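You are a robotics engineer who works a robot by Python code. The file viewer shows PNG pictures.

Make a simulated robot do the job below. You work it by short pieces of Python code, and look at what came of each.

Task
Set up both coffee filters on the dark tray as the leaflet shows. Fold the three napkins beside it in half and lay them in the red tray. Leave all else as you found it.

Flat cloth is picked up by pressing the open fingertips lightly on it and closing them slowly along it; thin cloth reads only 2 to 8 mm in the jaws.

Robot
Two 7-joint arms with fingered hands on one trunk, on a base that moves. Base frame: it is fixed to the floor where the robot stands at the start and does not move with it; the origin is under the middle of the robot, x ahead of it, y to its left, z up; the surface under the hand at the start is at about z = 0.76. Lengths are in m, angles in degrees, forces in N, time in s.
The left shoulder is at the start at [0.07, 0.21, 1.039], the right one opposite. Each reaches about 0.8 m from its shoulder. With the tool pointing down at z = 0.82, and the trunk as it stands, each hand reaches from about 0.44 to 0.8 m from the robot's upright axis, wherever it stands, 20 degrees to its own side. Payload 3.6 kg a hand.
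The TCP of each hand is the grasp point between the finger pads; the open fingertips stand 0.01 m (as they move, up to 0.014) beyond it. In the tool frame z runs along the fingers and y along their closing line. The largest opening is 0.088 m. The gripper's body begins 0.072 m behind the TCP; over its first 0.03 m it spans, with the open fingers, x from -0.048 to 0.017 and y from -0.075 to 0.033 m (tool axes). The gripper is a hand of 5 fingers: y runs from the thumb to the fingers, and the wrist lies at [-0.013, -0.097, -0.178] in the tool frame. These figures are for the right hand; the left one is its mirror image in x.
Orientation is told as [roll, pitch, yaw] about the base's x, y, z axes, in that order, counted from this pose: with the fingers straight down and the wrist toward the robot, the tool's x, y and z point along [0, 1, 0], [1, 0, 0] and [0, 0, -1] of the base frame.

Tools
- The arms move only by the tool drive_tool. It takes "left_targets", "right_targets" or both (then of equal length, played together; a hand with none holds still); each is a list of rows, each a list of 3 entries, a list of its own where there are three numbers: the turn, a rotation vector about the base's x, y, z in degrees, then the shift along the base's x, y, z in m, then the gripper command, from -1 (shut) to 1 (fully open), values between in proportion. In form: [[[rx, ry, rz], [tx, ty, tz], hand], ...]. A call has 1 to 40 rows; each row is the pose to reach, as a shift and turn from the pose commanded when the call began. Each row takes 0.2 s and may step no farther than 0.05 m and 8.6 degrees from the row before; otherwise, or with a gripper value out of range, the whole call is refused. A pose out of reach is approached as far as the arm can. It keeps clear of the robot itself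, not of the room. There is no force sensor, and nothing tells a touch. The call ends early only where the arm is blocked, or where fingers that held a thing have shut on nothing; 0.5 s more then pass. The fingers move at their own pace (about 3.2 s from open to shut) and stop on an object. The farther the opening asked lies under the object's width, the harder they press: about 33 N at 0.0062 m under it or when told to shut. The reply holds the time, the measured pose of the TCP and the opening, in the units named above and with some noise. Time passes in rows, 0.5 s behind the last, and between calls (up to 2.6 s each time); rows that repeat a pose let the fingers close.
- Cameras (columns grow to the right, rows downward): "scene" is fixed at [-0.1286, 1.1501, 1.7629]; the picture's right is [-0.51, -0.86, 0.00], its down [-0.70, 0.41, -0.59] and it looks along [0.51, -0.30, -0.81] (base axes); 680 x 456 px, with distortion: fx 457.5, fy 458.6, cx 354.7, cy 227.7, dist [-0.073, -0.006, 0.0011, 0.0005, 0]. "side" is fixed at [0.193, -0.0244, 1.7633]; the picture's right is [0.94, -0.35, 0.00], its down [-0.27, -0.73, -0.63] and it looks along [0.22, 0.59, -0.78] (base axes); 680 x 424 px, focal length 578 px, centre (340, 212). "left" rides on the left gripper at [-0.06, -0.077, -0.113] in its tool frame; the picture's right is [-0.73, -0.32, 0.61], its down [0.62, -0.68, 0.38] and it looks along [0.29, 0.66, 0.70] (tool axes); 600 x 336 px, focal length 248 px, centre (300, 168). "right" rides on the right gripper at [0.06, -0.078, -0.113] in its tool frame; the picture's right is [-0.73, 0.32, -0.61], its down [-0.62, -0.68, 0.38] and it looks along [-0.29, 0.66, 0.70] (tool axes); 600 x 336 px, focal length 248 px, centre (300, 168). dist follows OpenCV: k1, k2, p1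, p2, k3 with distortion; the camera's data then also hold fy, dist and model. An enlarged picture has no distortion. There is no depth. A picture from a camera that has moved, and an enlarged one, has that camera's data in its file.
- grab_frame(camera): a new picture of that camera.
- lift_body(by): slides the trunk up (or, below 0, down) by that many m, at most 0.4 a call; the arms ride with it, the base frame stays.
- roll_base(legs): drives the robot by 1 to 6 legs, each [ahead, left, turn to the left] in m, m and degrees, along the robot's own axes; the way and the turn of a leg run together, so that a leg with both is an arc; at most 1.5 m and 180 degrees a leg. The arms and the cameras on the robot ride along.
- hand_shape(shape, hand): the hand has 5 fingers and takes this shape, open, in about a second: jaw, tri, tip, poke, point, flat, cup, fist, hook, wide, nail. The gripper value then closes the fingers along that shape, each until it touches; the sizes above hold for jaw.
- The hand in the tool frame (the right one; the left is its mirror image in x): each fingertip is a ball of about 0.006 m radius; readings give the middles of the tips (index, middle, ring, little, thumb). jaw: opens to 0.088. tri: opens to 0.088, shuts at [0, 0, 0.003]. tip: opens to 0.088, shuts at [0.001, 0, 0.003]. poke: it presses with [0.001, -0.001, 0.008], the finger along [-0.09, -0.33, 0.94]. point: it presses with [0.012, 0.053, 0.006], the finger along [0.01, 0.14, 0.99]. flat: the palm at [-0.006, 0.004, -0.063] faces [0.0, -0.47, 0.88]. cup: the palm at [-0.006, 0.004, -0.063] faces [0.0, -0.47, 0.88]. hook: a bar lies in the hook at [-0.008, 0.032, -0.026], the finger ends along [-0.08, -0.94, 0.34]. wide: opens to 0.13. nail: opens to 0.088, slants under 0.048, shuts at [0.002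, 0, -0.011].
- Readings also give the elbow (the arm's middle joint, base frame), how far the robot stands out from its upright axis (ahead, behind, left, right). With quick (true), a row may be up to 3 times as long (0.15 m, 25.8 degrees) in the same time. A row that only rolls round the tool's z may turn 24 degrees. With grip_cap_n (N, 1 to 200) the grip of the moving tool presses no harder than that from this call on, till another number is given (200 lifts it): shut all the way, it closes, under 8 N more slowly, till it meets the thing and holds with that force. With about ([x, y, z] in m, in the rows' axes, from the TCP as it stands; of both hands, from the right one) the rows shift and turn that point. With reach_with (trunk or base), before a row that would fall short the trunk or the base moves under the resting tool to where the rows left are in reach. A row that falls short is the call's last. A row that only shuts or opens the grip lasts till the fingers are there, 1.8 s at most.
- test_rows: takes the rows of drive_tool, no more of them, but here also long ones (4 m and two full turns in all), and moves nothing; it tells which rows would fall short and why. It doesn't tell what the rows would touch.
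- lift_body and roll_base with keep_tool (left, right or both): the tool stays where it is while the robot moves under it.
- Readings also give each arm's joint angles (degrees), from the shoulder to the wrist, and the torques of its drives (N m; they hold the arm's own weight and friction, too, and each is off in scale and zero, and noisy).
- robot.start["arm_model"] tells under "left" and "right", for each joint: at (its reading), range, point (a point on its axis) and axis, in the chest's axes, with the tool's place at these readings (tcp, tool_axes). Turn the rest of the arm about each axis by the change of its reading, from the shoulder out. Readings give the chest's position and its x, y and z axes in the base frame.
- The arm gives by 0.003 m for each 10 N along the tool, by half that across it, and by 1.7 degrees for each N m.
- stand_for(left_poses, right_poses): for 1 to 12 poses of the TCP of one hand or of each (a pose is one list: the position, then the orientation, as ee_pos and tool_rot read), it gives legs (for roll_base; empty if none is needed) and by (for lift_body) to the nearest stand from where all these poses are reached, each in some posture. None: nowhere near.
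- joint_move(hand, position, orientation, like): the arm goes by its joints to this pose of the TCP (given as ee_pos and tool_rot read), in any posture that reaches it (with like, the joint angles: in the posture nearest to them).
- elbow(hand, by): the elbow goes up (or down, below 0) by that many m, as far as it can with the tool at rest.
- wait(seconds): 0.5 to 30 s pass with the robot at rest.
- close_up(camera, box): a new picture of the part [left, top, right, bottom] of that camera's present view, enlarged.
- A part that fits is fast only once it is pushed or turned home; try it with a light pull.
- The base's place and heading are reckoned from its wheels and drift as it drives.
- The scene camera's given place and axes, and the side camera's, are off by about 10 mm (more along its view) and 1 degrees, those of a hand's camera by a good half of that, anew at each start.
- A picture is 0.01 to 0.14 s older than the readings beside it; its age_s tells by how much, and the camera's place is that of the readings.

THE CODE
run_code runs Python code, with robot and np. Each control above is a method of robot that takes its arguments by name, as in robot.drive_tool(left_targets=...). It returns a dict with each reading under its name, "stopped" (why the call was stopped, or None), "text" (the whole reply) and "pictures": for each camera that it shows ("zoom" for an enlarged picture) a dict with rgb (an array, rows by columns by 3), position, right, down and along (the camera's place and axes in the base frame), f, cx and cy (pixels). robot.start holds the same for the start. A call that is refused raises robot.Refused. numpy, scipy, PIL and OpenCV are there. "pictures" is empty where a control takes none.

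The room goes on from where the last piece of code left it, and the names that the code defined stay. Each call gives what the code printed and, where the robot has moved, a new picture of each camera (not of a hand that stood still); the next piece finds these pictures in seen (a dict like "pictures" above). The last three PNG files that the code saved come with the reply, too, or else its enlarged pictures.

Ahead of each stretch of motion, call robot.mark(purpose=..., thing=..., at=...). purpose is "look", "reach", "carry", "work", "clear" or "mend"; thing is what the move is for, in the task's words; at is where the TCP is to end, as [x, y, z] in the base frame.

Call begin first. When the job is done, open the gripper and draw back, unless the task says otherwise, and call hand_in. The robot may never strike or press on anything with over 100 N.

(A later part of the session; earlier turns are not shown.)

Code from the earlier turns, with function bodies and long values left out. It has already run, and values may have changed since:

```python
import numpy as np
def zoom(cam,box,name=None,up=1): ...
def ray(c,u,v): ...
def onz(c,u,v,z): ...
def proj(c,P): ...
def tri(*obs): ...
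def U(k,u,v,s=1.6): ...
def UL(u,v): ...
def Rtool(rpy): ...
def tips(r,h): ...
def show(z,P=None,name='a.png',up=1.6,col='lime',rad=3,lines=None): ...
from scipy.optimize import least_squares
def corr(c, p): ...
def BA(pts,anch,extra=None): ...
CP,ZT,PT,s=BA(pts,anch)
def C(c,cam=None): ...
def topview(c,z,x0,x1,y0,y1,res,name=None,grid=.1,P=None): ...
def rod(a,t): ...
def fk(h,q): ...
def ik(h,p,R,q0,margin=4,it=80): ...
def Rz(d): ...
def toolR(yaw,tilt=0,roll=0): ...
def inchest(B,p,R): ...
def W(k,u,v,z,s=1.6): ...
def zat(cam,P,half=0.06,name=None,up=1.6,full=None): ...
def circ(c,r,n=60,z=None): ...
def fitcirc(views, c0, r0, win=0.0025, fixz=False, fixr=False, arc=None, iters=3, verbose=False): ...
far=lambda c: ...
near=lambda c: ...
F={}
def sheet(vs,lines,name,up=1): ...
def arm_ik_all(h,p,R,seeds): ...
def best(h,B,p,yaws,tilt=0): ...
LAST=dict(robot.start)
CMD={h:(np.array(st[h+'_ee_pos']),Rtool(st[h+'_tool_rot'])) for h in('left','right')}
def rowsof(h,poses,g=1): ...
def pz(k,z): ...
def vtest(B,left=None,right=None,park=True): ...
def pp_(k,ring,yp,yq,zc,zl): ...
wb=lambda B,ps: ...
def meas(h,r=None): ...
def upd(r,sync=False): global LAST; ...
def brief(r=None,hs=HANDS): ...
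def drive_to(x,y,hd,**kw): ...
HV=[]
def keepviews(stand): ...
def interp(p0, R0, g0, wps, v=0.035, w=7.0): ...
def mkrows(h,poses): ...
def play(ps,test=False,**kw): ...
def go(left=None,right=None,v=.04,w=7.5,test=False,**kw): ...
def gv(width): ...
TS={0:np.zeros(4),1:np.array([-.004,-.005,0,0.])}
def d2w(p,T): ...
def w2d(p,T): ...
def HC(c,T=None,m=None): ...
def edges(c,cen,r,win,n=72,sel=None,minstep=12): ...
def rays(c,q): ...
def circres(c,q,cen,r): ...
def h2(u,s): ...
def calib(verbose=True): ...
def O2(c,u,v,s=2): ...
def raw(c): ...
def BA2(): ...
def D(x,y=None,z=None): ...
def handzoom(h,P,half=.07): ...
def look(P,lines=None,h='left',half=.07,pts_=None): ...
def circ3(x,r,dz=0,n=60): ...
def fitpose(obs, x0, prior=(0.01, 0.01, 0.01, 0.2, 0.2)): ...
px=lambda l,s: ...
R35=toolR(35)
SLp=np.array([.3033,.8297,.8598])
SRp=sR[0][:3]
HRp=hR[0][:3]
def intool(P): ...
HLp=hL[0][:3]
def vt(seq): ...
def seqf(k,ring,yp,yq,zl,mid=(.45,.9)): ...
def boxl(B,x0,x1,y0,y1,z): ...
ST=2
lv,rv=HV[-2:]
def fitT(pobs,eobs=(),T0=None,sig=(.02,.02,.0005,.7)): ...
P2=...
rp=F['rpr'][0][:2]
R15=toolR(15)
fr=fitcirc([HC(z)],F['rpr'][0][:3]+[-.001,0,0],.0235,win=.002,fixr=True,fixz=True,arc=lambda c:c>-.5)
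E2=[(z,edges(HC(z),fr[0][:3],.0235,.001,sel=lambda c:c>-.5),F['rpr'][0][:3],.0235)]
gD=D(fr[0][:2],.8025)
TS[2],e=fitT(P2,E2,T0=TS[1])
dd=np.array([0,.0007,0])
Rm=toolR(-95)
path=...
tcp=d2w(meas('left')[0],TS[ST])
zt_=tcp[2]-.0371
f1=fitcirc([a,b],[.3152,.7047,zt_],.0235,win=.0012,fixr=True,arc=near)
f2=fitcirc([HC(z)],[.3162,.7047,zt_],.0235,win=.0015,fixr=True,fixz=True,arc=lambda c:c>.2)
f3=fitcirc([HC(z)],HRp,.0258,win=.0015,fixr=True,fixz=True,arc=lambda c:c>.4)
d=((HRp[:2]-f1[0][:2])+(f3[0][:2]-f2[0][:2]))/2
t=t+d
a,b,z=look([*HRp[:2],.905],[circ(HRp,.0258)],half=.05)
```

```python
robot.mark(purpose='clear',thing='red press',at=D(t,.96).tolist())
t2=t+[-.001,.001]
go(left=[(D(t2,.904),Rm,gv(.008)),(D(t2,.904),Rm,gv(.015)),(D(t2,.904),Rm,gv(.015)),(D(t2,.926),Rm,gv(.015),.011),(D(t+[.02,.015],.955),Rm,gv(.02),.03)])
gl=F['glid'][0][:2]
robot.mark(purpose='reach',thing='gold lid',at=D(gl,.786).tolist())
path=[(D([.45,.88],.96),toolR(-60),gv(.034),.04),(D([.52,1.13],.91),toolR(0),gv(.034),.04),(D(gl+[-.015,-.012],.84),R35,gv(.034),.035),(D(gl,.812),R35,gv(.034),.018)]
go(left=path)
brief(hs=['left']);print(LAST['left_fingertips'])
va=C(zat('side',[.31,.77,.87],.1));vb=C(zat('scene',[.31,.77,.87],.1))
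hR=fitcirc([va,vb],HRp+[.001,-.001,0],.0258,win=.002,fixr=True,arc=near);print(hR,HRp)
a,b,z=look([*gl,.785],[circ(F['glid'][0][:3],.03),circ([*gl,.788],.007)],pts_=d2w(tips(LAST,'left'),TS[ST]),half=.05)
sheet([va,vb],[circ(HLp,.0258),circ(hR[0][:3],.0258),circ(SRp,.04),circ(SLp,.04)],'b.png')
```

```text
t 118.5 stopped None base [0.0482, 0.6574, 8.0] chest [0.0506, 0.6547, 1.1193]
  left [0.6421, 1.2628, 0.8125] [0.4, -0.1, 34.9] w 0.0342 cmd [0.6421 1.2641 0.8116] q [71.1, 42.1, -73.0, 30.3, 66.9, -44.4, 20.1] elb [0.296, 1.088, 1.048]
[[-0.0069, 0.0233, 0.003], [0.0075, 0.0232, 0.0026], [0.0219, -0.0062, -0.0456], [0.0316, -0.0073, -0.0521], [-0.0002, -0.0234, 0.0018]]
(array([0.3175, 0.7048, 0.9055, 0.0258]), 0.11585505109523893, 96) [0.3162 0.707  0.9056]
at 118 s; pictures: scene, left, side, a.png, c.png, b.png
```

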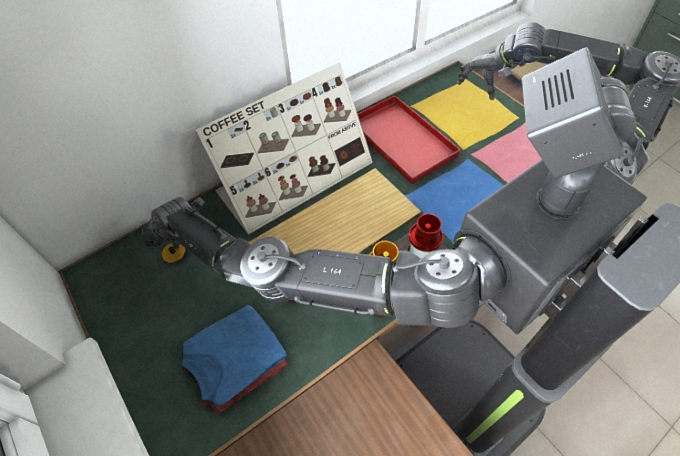

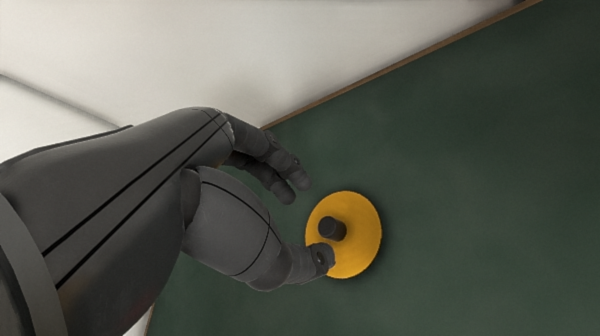

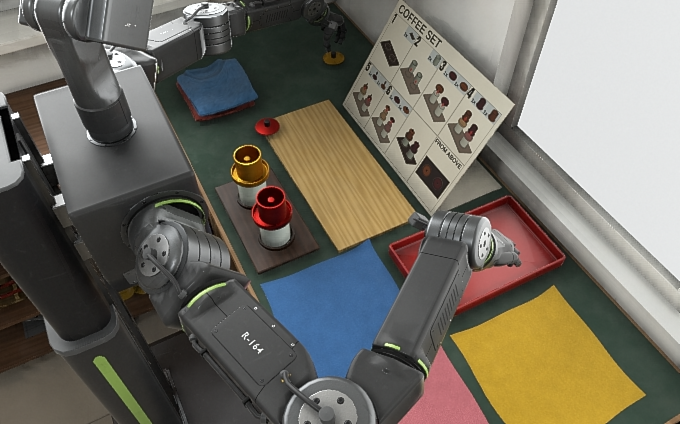

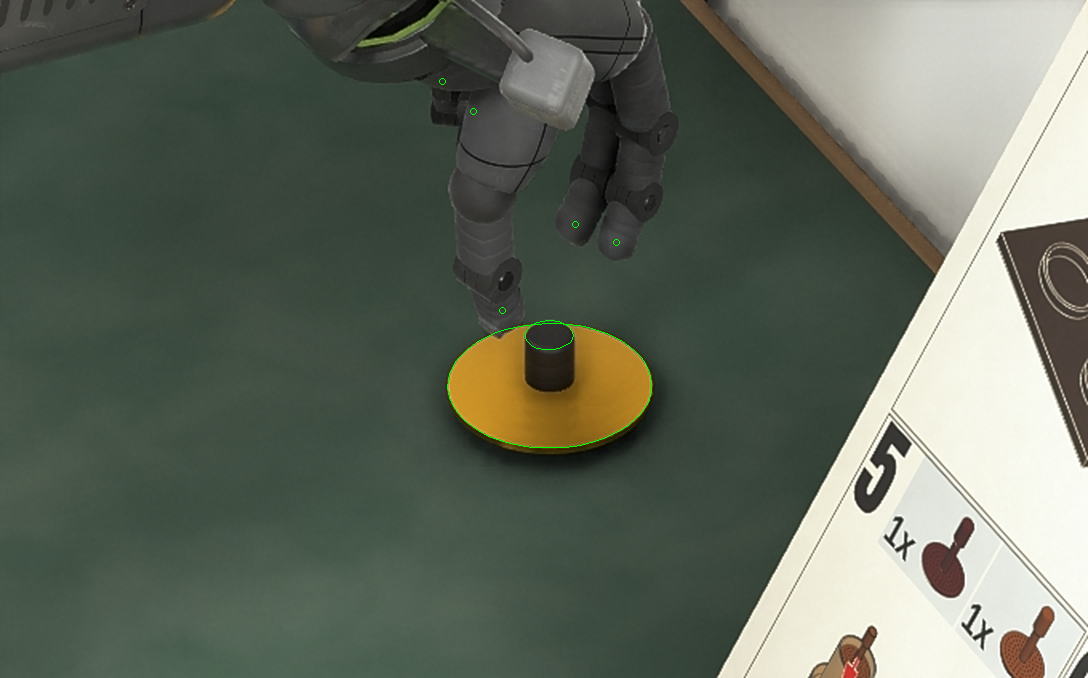

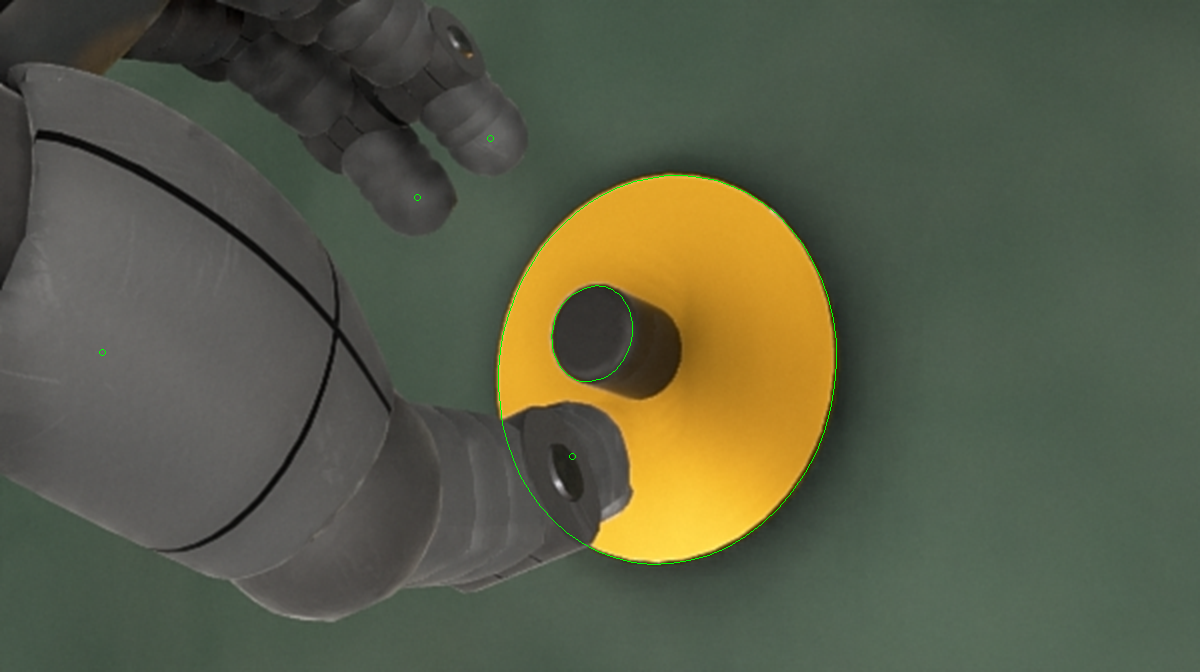

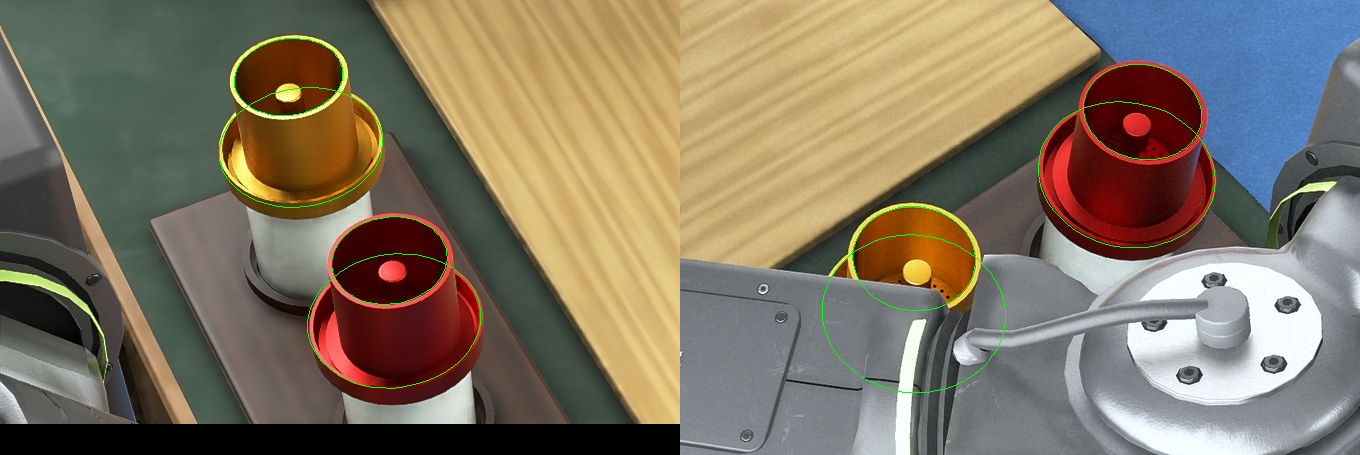

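```python
HRp=hR[0][:3]
print('red knob',tri((va,392,271),(vb,1137-680,124)))
CMD['left']=(CMD['left'][0]+[-.0002,-.0013,.0008],CMD['left'][1])
fr=fitcirc([HC(z)],F['glid'][0][:3],.03,win=.002,fixr=True,fixz=True,arc=lambda c:c>-.5);print(fr,gl)
gD=D(fr[0][:2],.7848)
go(left=[(gD+[0,0,.012],R35,gv(.029),.014),(gD,R35,gv(.027),.007),(gD,R35,gv(.027)),(gD,R35,-1)],grip_cap_n=8)
brief(hs=['left']);print(LAST['left_fingertips'])
assert LAST['left_gripper_width']>.003
t=HLp[:2]+[.0005,.0005];Rm2=toolR(-100)
path=[(gD+[-.004,-.003,.025],R35,-1,.013),(D([.56,1.18],.88),toolR(10),-1,.035),(D([.47,.95],.95),toolR(-65),-1,.035),(D(t+[.04,.015],.95),Rm2,-1,.03),(D(t,.947),Rm2,-1,.02),(D(t,.937),Rm2,-1,.01)]
robot.mark(purpose='carry',thing='gold lid',at=D(t,.922).tolist())
go(left=path)
brief(hs=['left']);print(LAST['left_fingertips'])
tcp=d2w(meas('left')[0],TS[ST]);zt_=tcp[2]-.0142
a,b,z=look([*HLp[:2],.92],[circ([*HLp[:2],zt_],.03),circ(HLp,.0279)],half=.05)
print(fitcirc([a],[*HLp[:2],zt_],.03,win=.003,fixr=True,fixz=True),HLp,zt_)
```

```text
red knob (array([0.3181, 0.706 , 0.8962]), [9.578857136848318e-05, 9.578857136848113e-05])
(array([0.6438, 1.2547, 0.7706, 0.03  ]), 0.04437487654475152, 58) [0.6434 1.2543]
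t 121.8 stopped None base [0.0482, 0.6574, 8.0] chest [0.0508, 0.6546, 1.1197]
  left [0.6426, 1.2643, 0.7835] [0.2, 0.0, 34.9] w 0.0084 cmd [0.6424 1.2645 0.7844] q [69.9, 32.9, -63.0, 11.9, 67.1, -39.7, 6.4] elb [0.326, 1.051, 1.039]
[[-0.0071, 0.0086, 0.0034], [0.0074, 0.0095, 0.0037], [0.0209, -0.0053, -0.0515], [0.0297, -0.0068, -0.0563], [0.0003, -0.0114, 0.0022]]
t 128.3 stopped None base [0.0482, 0.6574, 8.0] chest [0.0498, 0.6542, 1.1203]
  left [0.3053, 0.8409, 0.9362] [-0.1, 0.1, -100.0] w 0.009 cmd [0.3054 0.8404 0.9366] q [65.2, 72.1, -64.6, 141.6, 111.3, -69.0, -43.5] elb [0.162, 1.169, 1.082]
[[-0.0071, 0.0086, 0.0034], [0.0081, 0.01, 0.0029], [0.0219, -0.0038, -0.055], [0.0308, -0.0047, -0.0594], [0.0002, -0.0099, 0.0019]]
(array([0.3051, 0.832 , 0.9224, 0.03  ]), 0.17060207965542695, 81) [0.3036 0.8322 0.9059] 0.9224446233875248
at 128 s; pictures: scene, left, side, a.png, b.png, c.png
```

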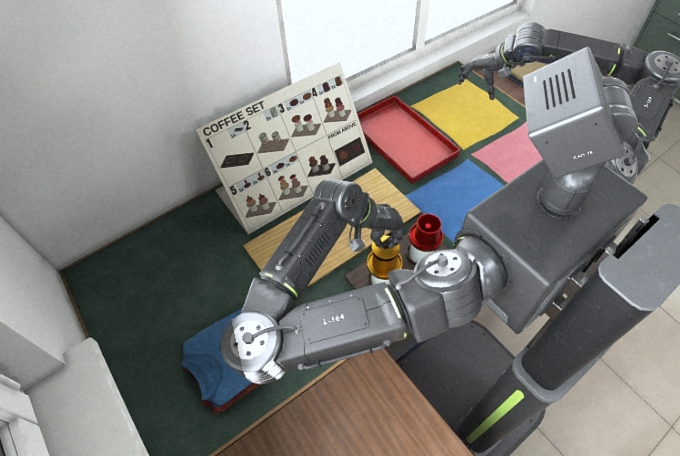

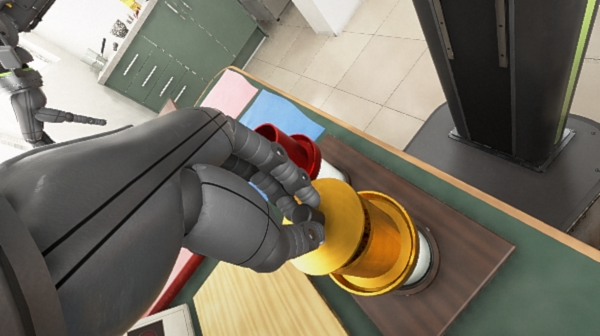

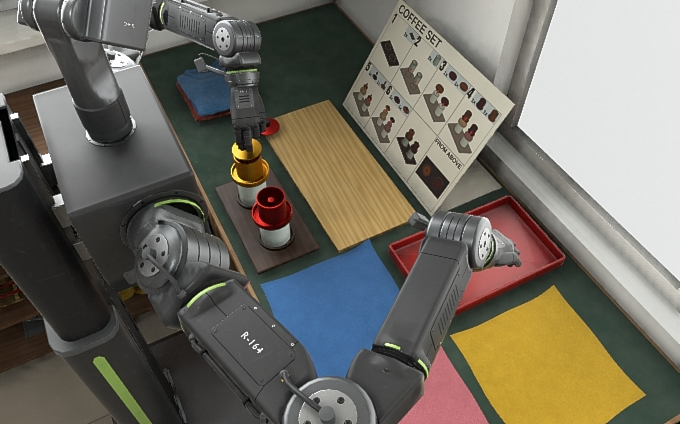

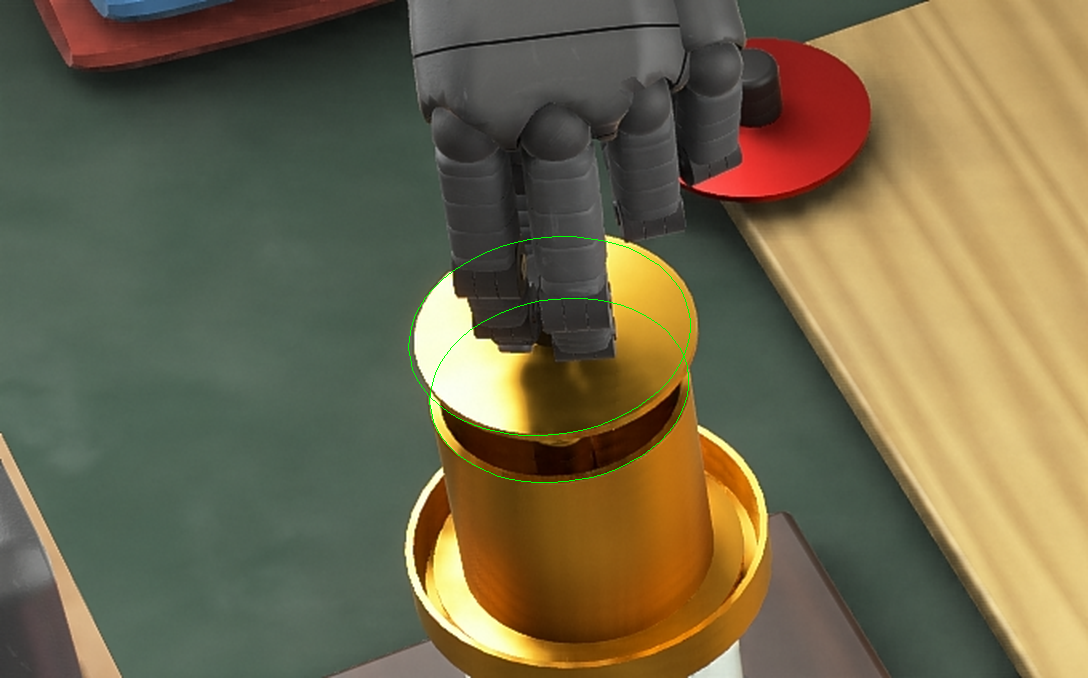

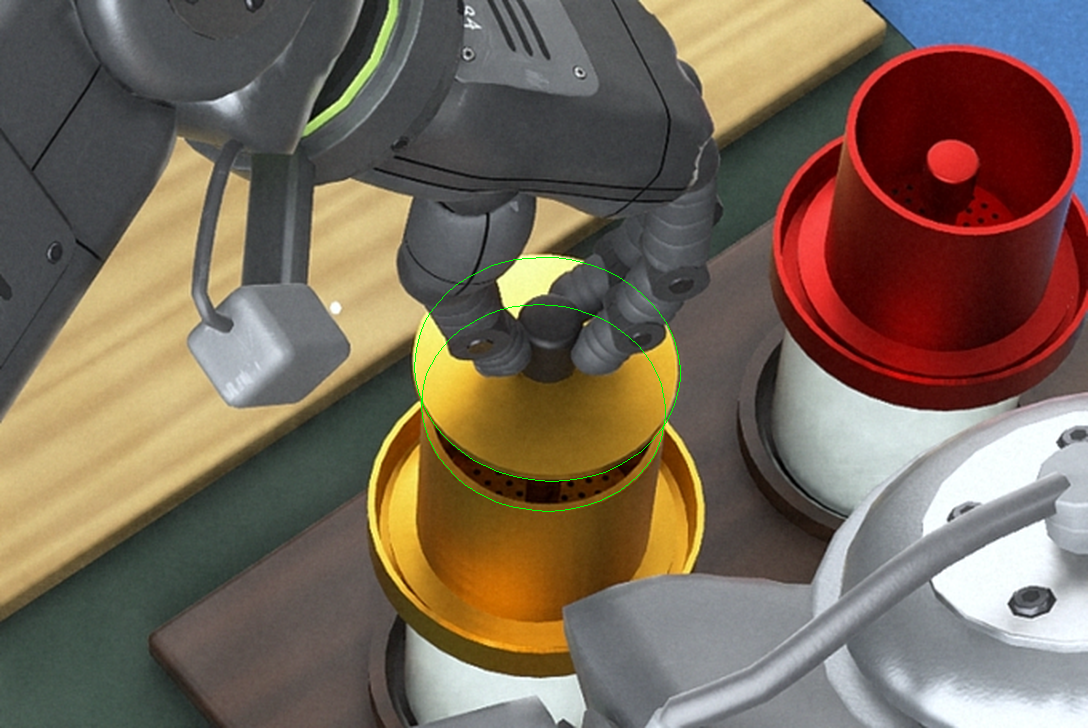

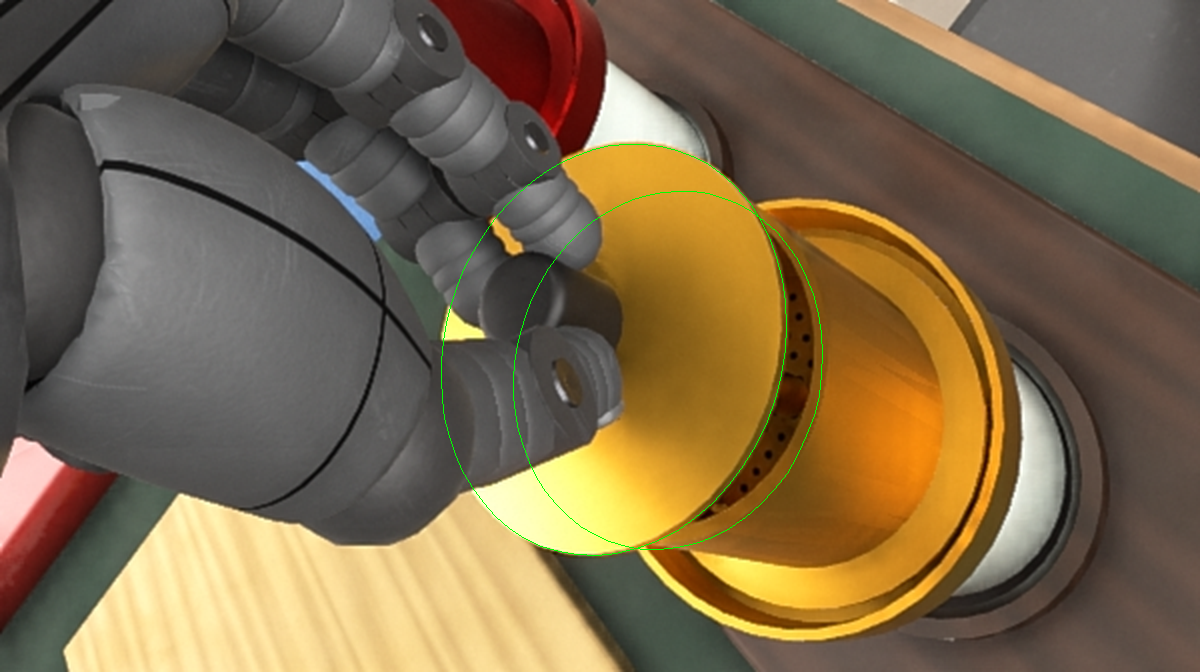

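```python
f1=fitcirc([a,b],[.3045,.832,.923],.03,win=.0012,fixr=True,arc=far);print(f1)
d=HLp[:2]-f1[0][:2];assert np.linalg.norm(d)<.003
t=t+d;zs_=.937-(f1[0][2]-.9078)-.0006;print(zs_)
go(left=[(D(t,.932),Rm2,-1,.008),(D(t,zs_),Rm2,-1,.004),(D(t,zs_),Rm2,-1)])
brief(hs=['left'])
robot.mark(purpose='clear',thing='gold lid',at=D(t,.96).tolist())
go(left=[(D(t,zs_),Rm2,gv(.028)),(D(t+[.002,0],.95),Rm2,gv(.032),.015),(D(t+[.03,.02],.96),Rm2,gv(.034),.03)])
rl=F['rlid'][0][:2];Rn=toolR(-80)
robot.mark(purpose='reach',thing='red lid',at=D(rl,.795).tolist())
go(left=[(D(rl+[.0,-.05],.90),Rn,gv(.034),.035),(D(rl,.85),Rn,gv(.034),.03),(D(rl,.822),Rn,gv(.034),.016)])
brief(hs=['left']);print(LAST['left_fingertips'])
va=C(zat('side',[.31,.77,.87],.1));vb=C(zat('scene',[.31,.77,.87],.1))
lL=fitcirc([va,vb],[*HLp[:2],.908],.03,win=.002,fixr=True,arc=far);print(lL,HLp)
a,b,z=look([*rl,.795],[circ(F['rlid'][0][:3],.03),circ([*rl,.798],.007)],pts_=d2w(tips(LAST,'left'),TS[ST]),half=.05)
sheet([va,vb],[circ(lL[0][:3],.03),circ(HRp,.0258)],'b.png')
```

```text
(array([0.3047, 0.8324, 0.9234, 0.03  ]), 0.19316640754114475, 84)
0.9208449088389752
t 129.4 stopped None base [0.0482, 0.6575, 8.0] chest [0.0497, 0.6542, 1.1203]
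  left [0.3043, 0.8404, 0.9207] [-0.2, 0.1, -100.0] w 0.009 cmd [0.3044 0.8401 0.9204] q [63.0, 72.2, -66.0, 141.6, 108.6, -67.5, -44.5] elb [0.16, 1.169, 1.077]
t 134.4 stopped None base [0.0482, 0.6575, 8.0] chest [0.0498, 0.6548, 1.1203]
  left [0.3919, 1.046, 0.8209] [0.1, 0.0, -79.9] w 0.0342 cmd [0.3919 1.0453 0.8216] q [48.8, 81.8, -66.4, 102.5, 118.8, -63.6, -81.2] elb [0.107, 1.177, 1.083]
[[-0.0077, 0.022, 0.0035], [0.0069, 0.0231, 0.0027], [0.0205, -0.0063, -0.0463], [0.0306, -0.0066, -0.052], [0.0001, -0.0227, 0.0023]]
(array([0.3039, 0.8319, 0.9081, 0.03  ]), 0.0843197988963495, 98) [0.3036 0.8322 0.9059]
at 134 s; pictures: scene, left, side, a.png, c.png, b.png
```

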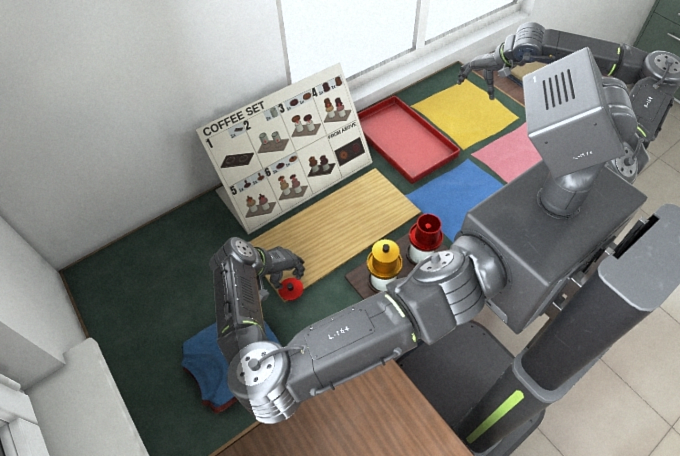

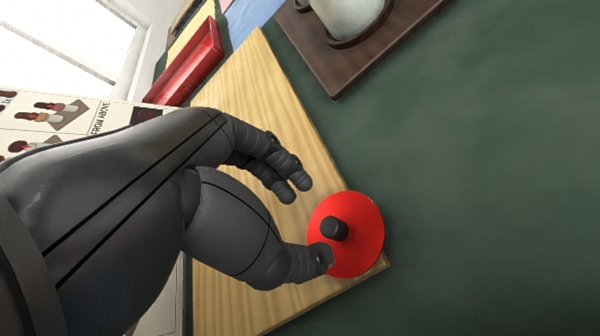

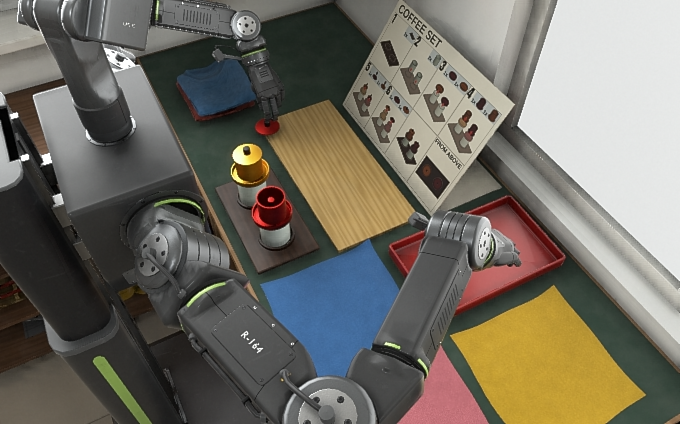

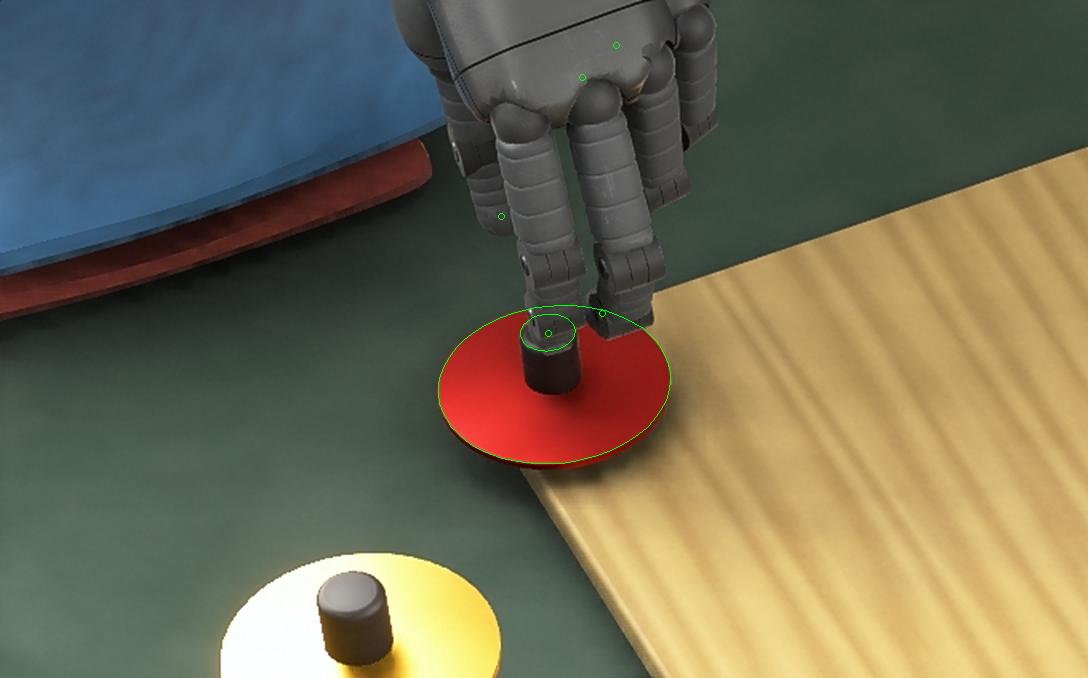

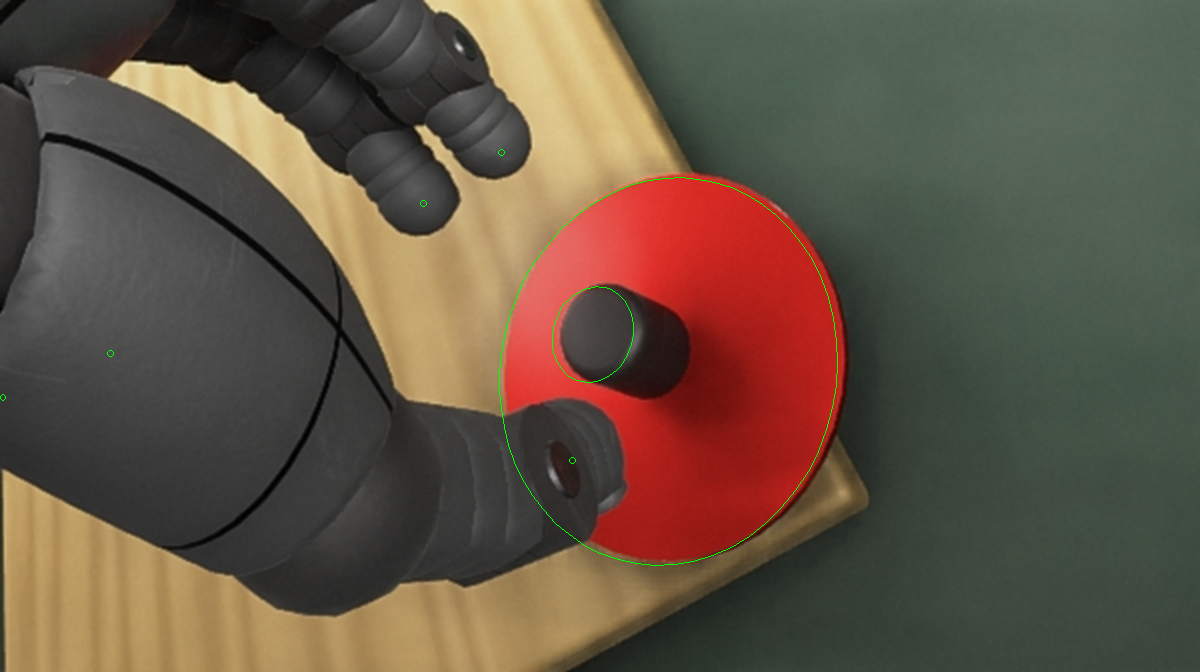

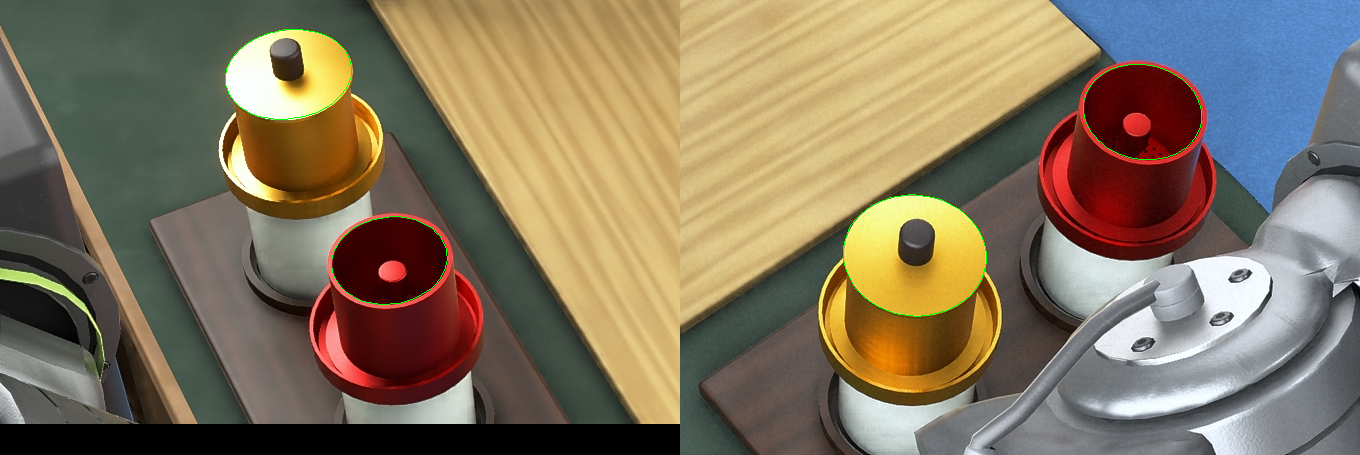

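```python
fr=fitcirc([HC(z)],F['rlid'][0][:3]+[-.0005,0,0],.03,win=.002,fixr=True,fixz=True,arc=lambda c:c>-.5);print(fr,rl)
gD=D(fr[0][:2],.7952)+[0,-.0005,0]
go(left=[(gD+[0,0,.012],Rn,gv(.029),.014),(gD,Rn,gv(.027),.007),(gD,Rn,gv(.027)),(gD,Rn,-1)],grip_cap_n=8)
brief(hs=['left']);print(LAST['left_fingertips'])
assert LAST['left_gripper_width']>.003
t=HRp[:2]+[0,0];Rm2=toolR(-97)
path=[(gD+[.001,-.003,.025],Rn,-1,.013),(D([.41,.96],.90),toolR(-85),-1,.035),(D([.41,.82],.955),toolR(-92),-1,.035),(D(t+[.035,.01],.952),Rm2,-1,.03),(D(t,.947),Rm2,-1,.02),(D(t,.937),Rm2,-1,.01)]
robot.mark(purpose='carry',thing='red lid',at=D(t,.921).tolist())
go(left=path)
brief(hs=['left']);print(LAST['left_fingertips'])
tcp=d2w(meas('left')[0],TS[ST]);zt_=tcp[2]-.0142
a,b,z=look([*HRp[:2],.92],[circ([*HRp[:2],zt_],.03),circ(HRp,.0279)],half=.05)
f1=fitcirc([a,b],[*HRp[:2],zt_],.03,win=.002,fixr=True,arc=far);print(f1,HRp,zt_)
```

```text
(array([0.3908, 1.0368, 0.7803, 0.03  ]), 0.07809067448336787, 60) [0.3919 1.037 ]
t 137.5 stopped None base [0.0482, 0.6574, 8.0] chest [0.0498, 0.6547, 1.1203]
  left [0.3909, 1.0449, 0.7943] [0.1, 0.1, -79.9] w 0.009 cmd [0.3908 1.0445 0.7948] q [46.2, 80.2, -67.6, 100.7, 118.0, -60.9, -83.5] elb [0.112, 1.176, 1.074]
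[[-0.0064, 0.0077, 0.0033], [0.0071, 0.0087, 0.003], [0.0206, -0.0062, -0.0508], [0.03, -0.0057, -0.0548], [-0.0004, -0.0121, 0.0019]]
t 141.7 stopped None base [0.0482, 0.6575, 8.0] chest [0.0503, 0.6538, 1.1194]
  left [0.3192, 0.7124, 0.9361] [-0.1, -0.1, -97.1] w 0.0078 cmd [0.3196 0.7126 0.9366] q [75.9, 43.5, -77.0, 139.7, 92.7, -63.3, -11.3] elb [0.296, 1.093, 1.067]
[[-0.0064, 0.0077, 0.0033], [0.0067, 0.0088, 0.0036], [0.0205, -0.0035, -0.0557], [0.0302, -0.0037, -0.0595], [-0.0004, -0.0121, 0.0019]]
(array([0.3199, 0.7048, 0.9212, 0.03  ]), 0.17608166300261616, 73) [0.3175 0.7048 0.9055] 0.9223446233875248
at 142 s; pictures: scene, left, side, a.png, b.png, c.png
```

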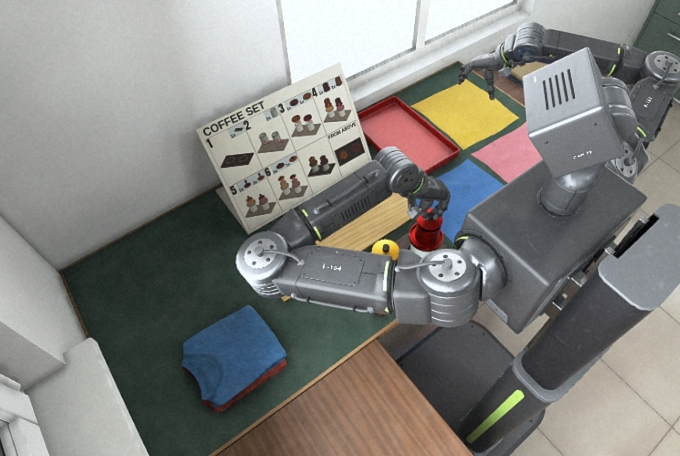

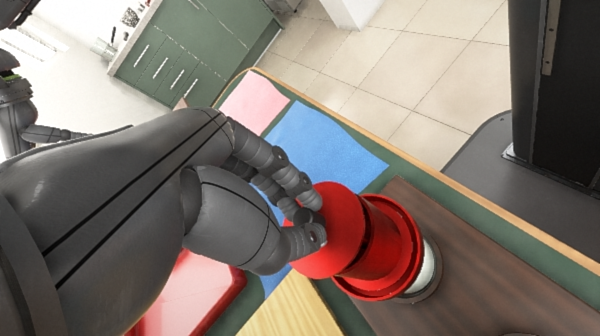

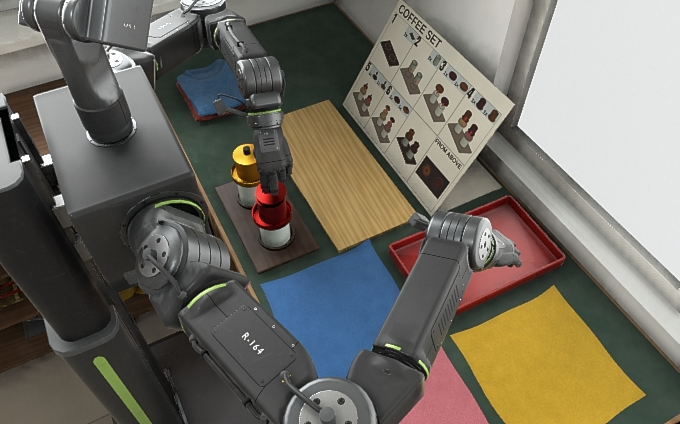

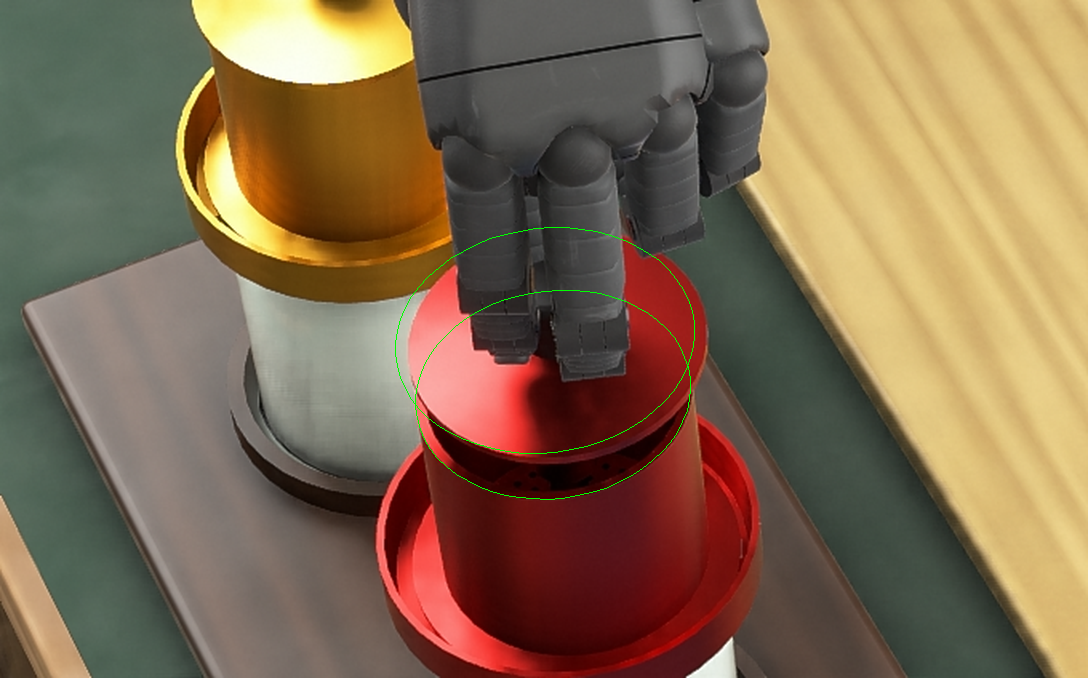

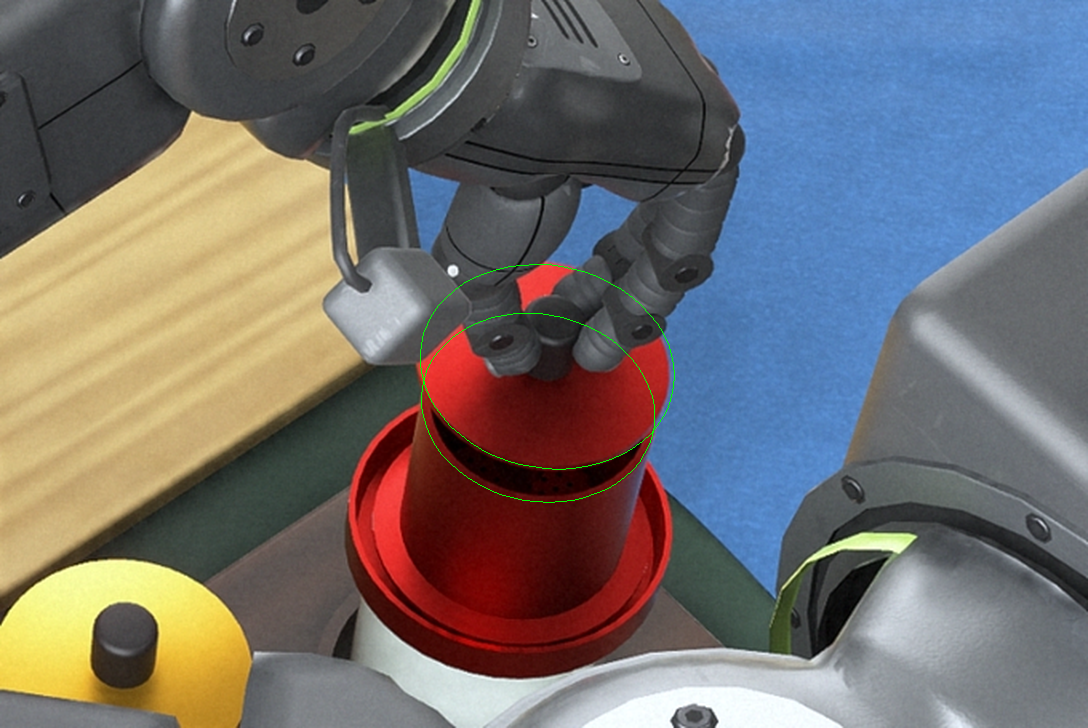

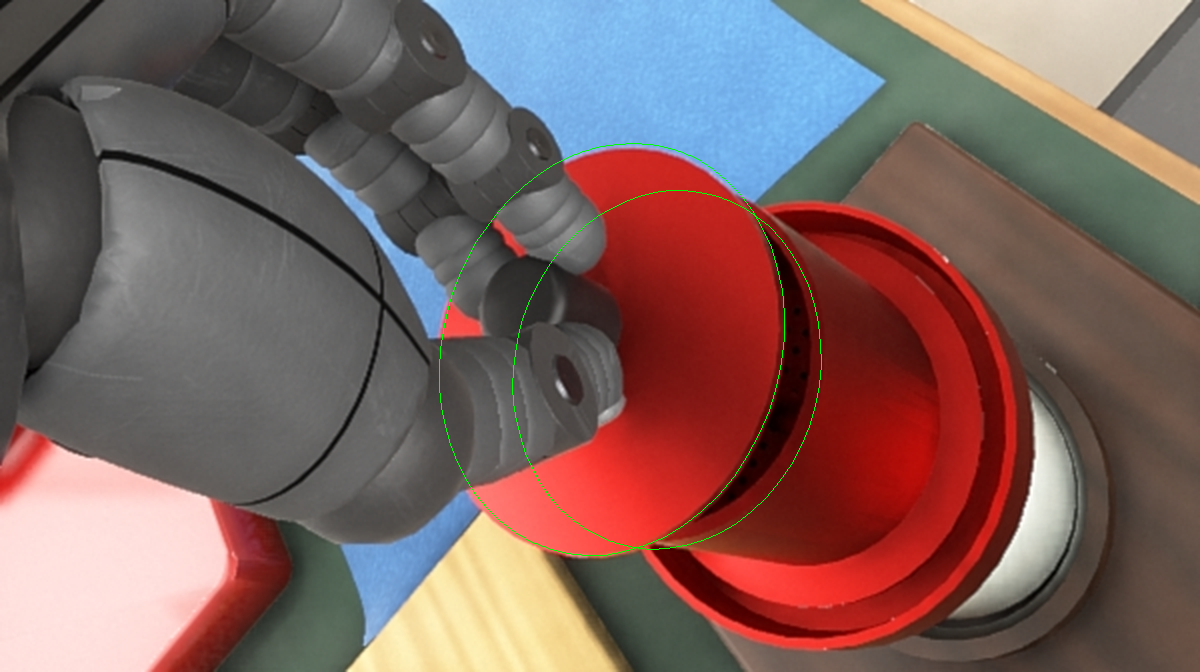

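```python
t=t+[-.0023,0];zs_=.937-(.9217-.9075)-.0008
go(left=[(D(t,.934),Rm2,-1,.008),(D(t,zs_),Rm2,-1,.004),(D(t,zs_),Rm2,-1)])
brief(hs=['left'])
robot.mark(purpose='clear',thing='red lid',at=D([.43,.72],.98).tolist())
go(left=[(D(t,zs_),Rm2,gv(.028)),(D(t+[.002,0],.95),Rm2,gv(.032),.015),(D(t+[.03,0],.972),Rm2,gv(.04),.03),(D([.43,.72],.98),toolR(-85),gv(.05),.035)])
brief()
va=C(zat('side',[.31,.77,.86],.1));vb=C(zat('scene',[.31,.77,.86],.1))
lR=fitcirc([va,vb],[*HRp[:2],.9078],.03,win=.002,fixr=True,arc=far);print(lR,HRp)
show(va,None,'a.png',1.8);show(vb,None,'b.png',1.8)
```

```text
t 142.7 stopped None base [0.0482, 0.6574, 8.0] chest [0.0501, 0.6537, 1.1195]
  left [0.3175, 0.7121, 0.9221] [-0.1, -0.2, -97.1] w 0.0078 cmd [0.3173 0.7126 0.9216] q [74.0, 43.7, -78.5, 139.8, 89.9, -62.4, -11.8] elb [0.293, 1.094, 1.059]
t 145.9 stopped None base [0.0482, 0.6574, 8.0] chest [0.0505, 0.6538, 1.1191]
  left [0.432, 0.7287, 0.9791] [0.0, -0.3, -85.0] w 0.0481 cmd [0.432  0.7285 0.9796] q [81.4, 40.9, -72.7, 120.0, 99.7, -67.2, -15.7] elb [0.31, 1.084, 1.091]
  right [0.5803, 0.3868, 0.9802] [-0.2, -0.1, 18.0] w 0.0878 cmd [0.5804 0.3885 0.9806] q [126.8, 80.5, -122.6, 117.0, -100.9, 57.6, -150.2] elb [0.255, 0.169, 1.152]
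(array([0.3178, 0.7044, 0.9075, 0.03  ]), 0.07728668398883365, 99) [0.3175 0.7048 0.9055]
at 146 s; pictures: scene, left, side, a.png, b.png
```

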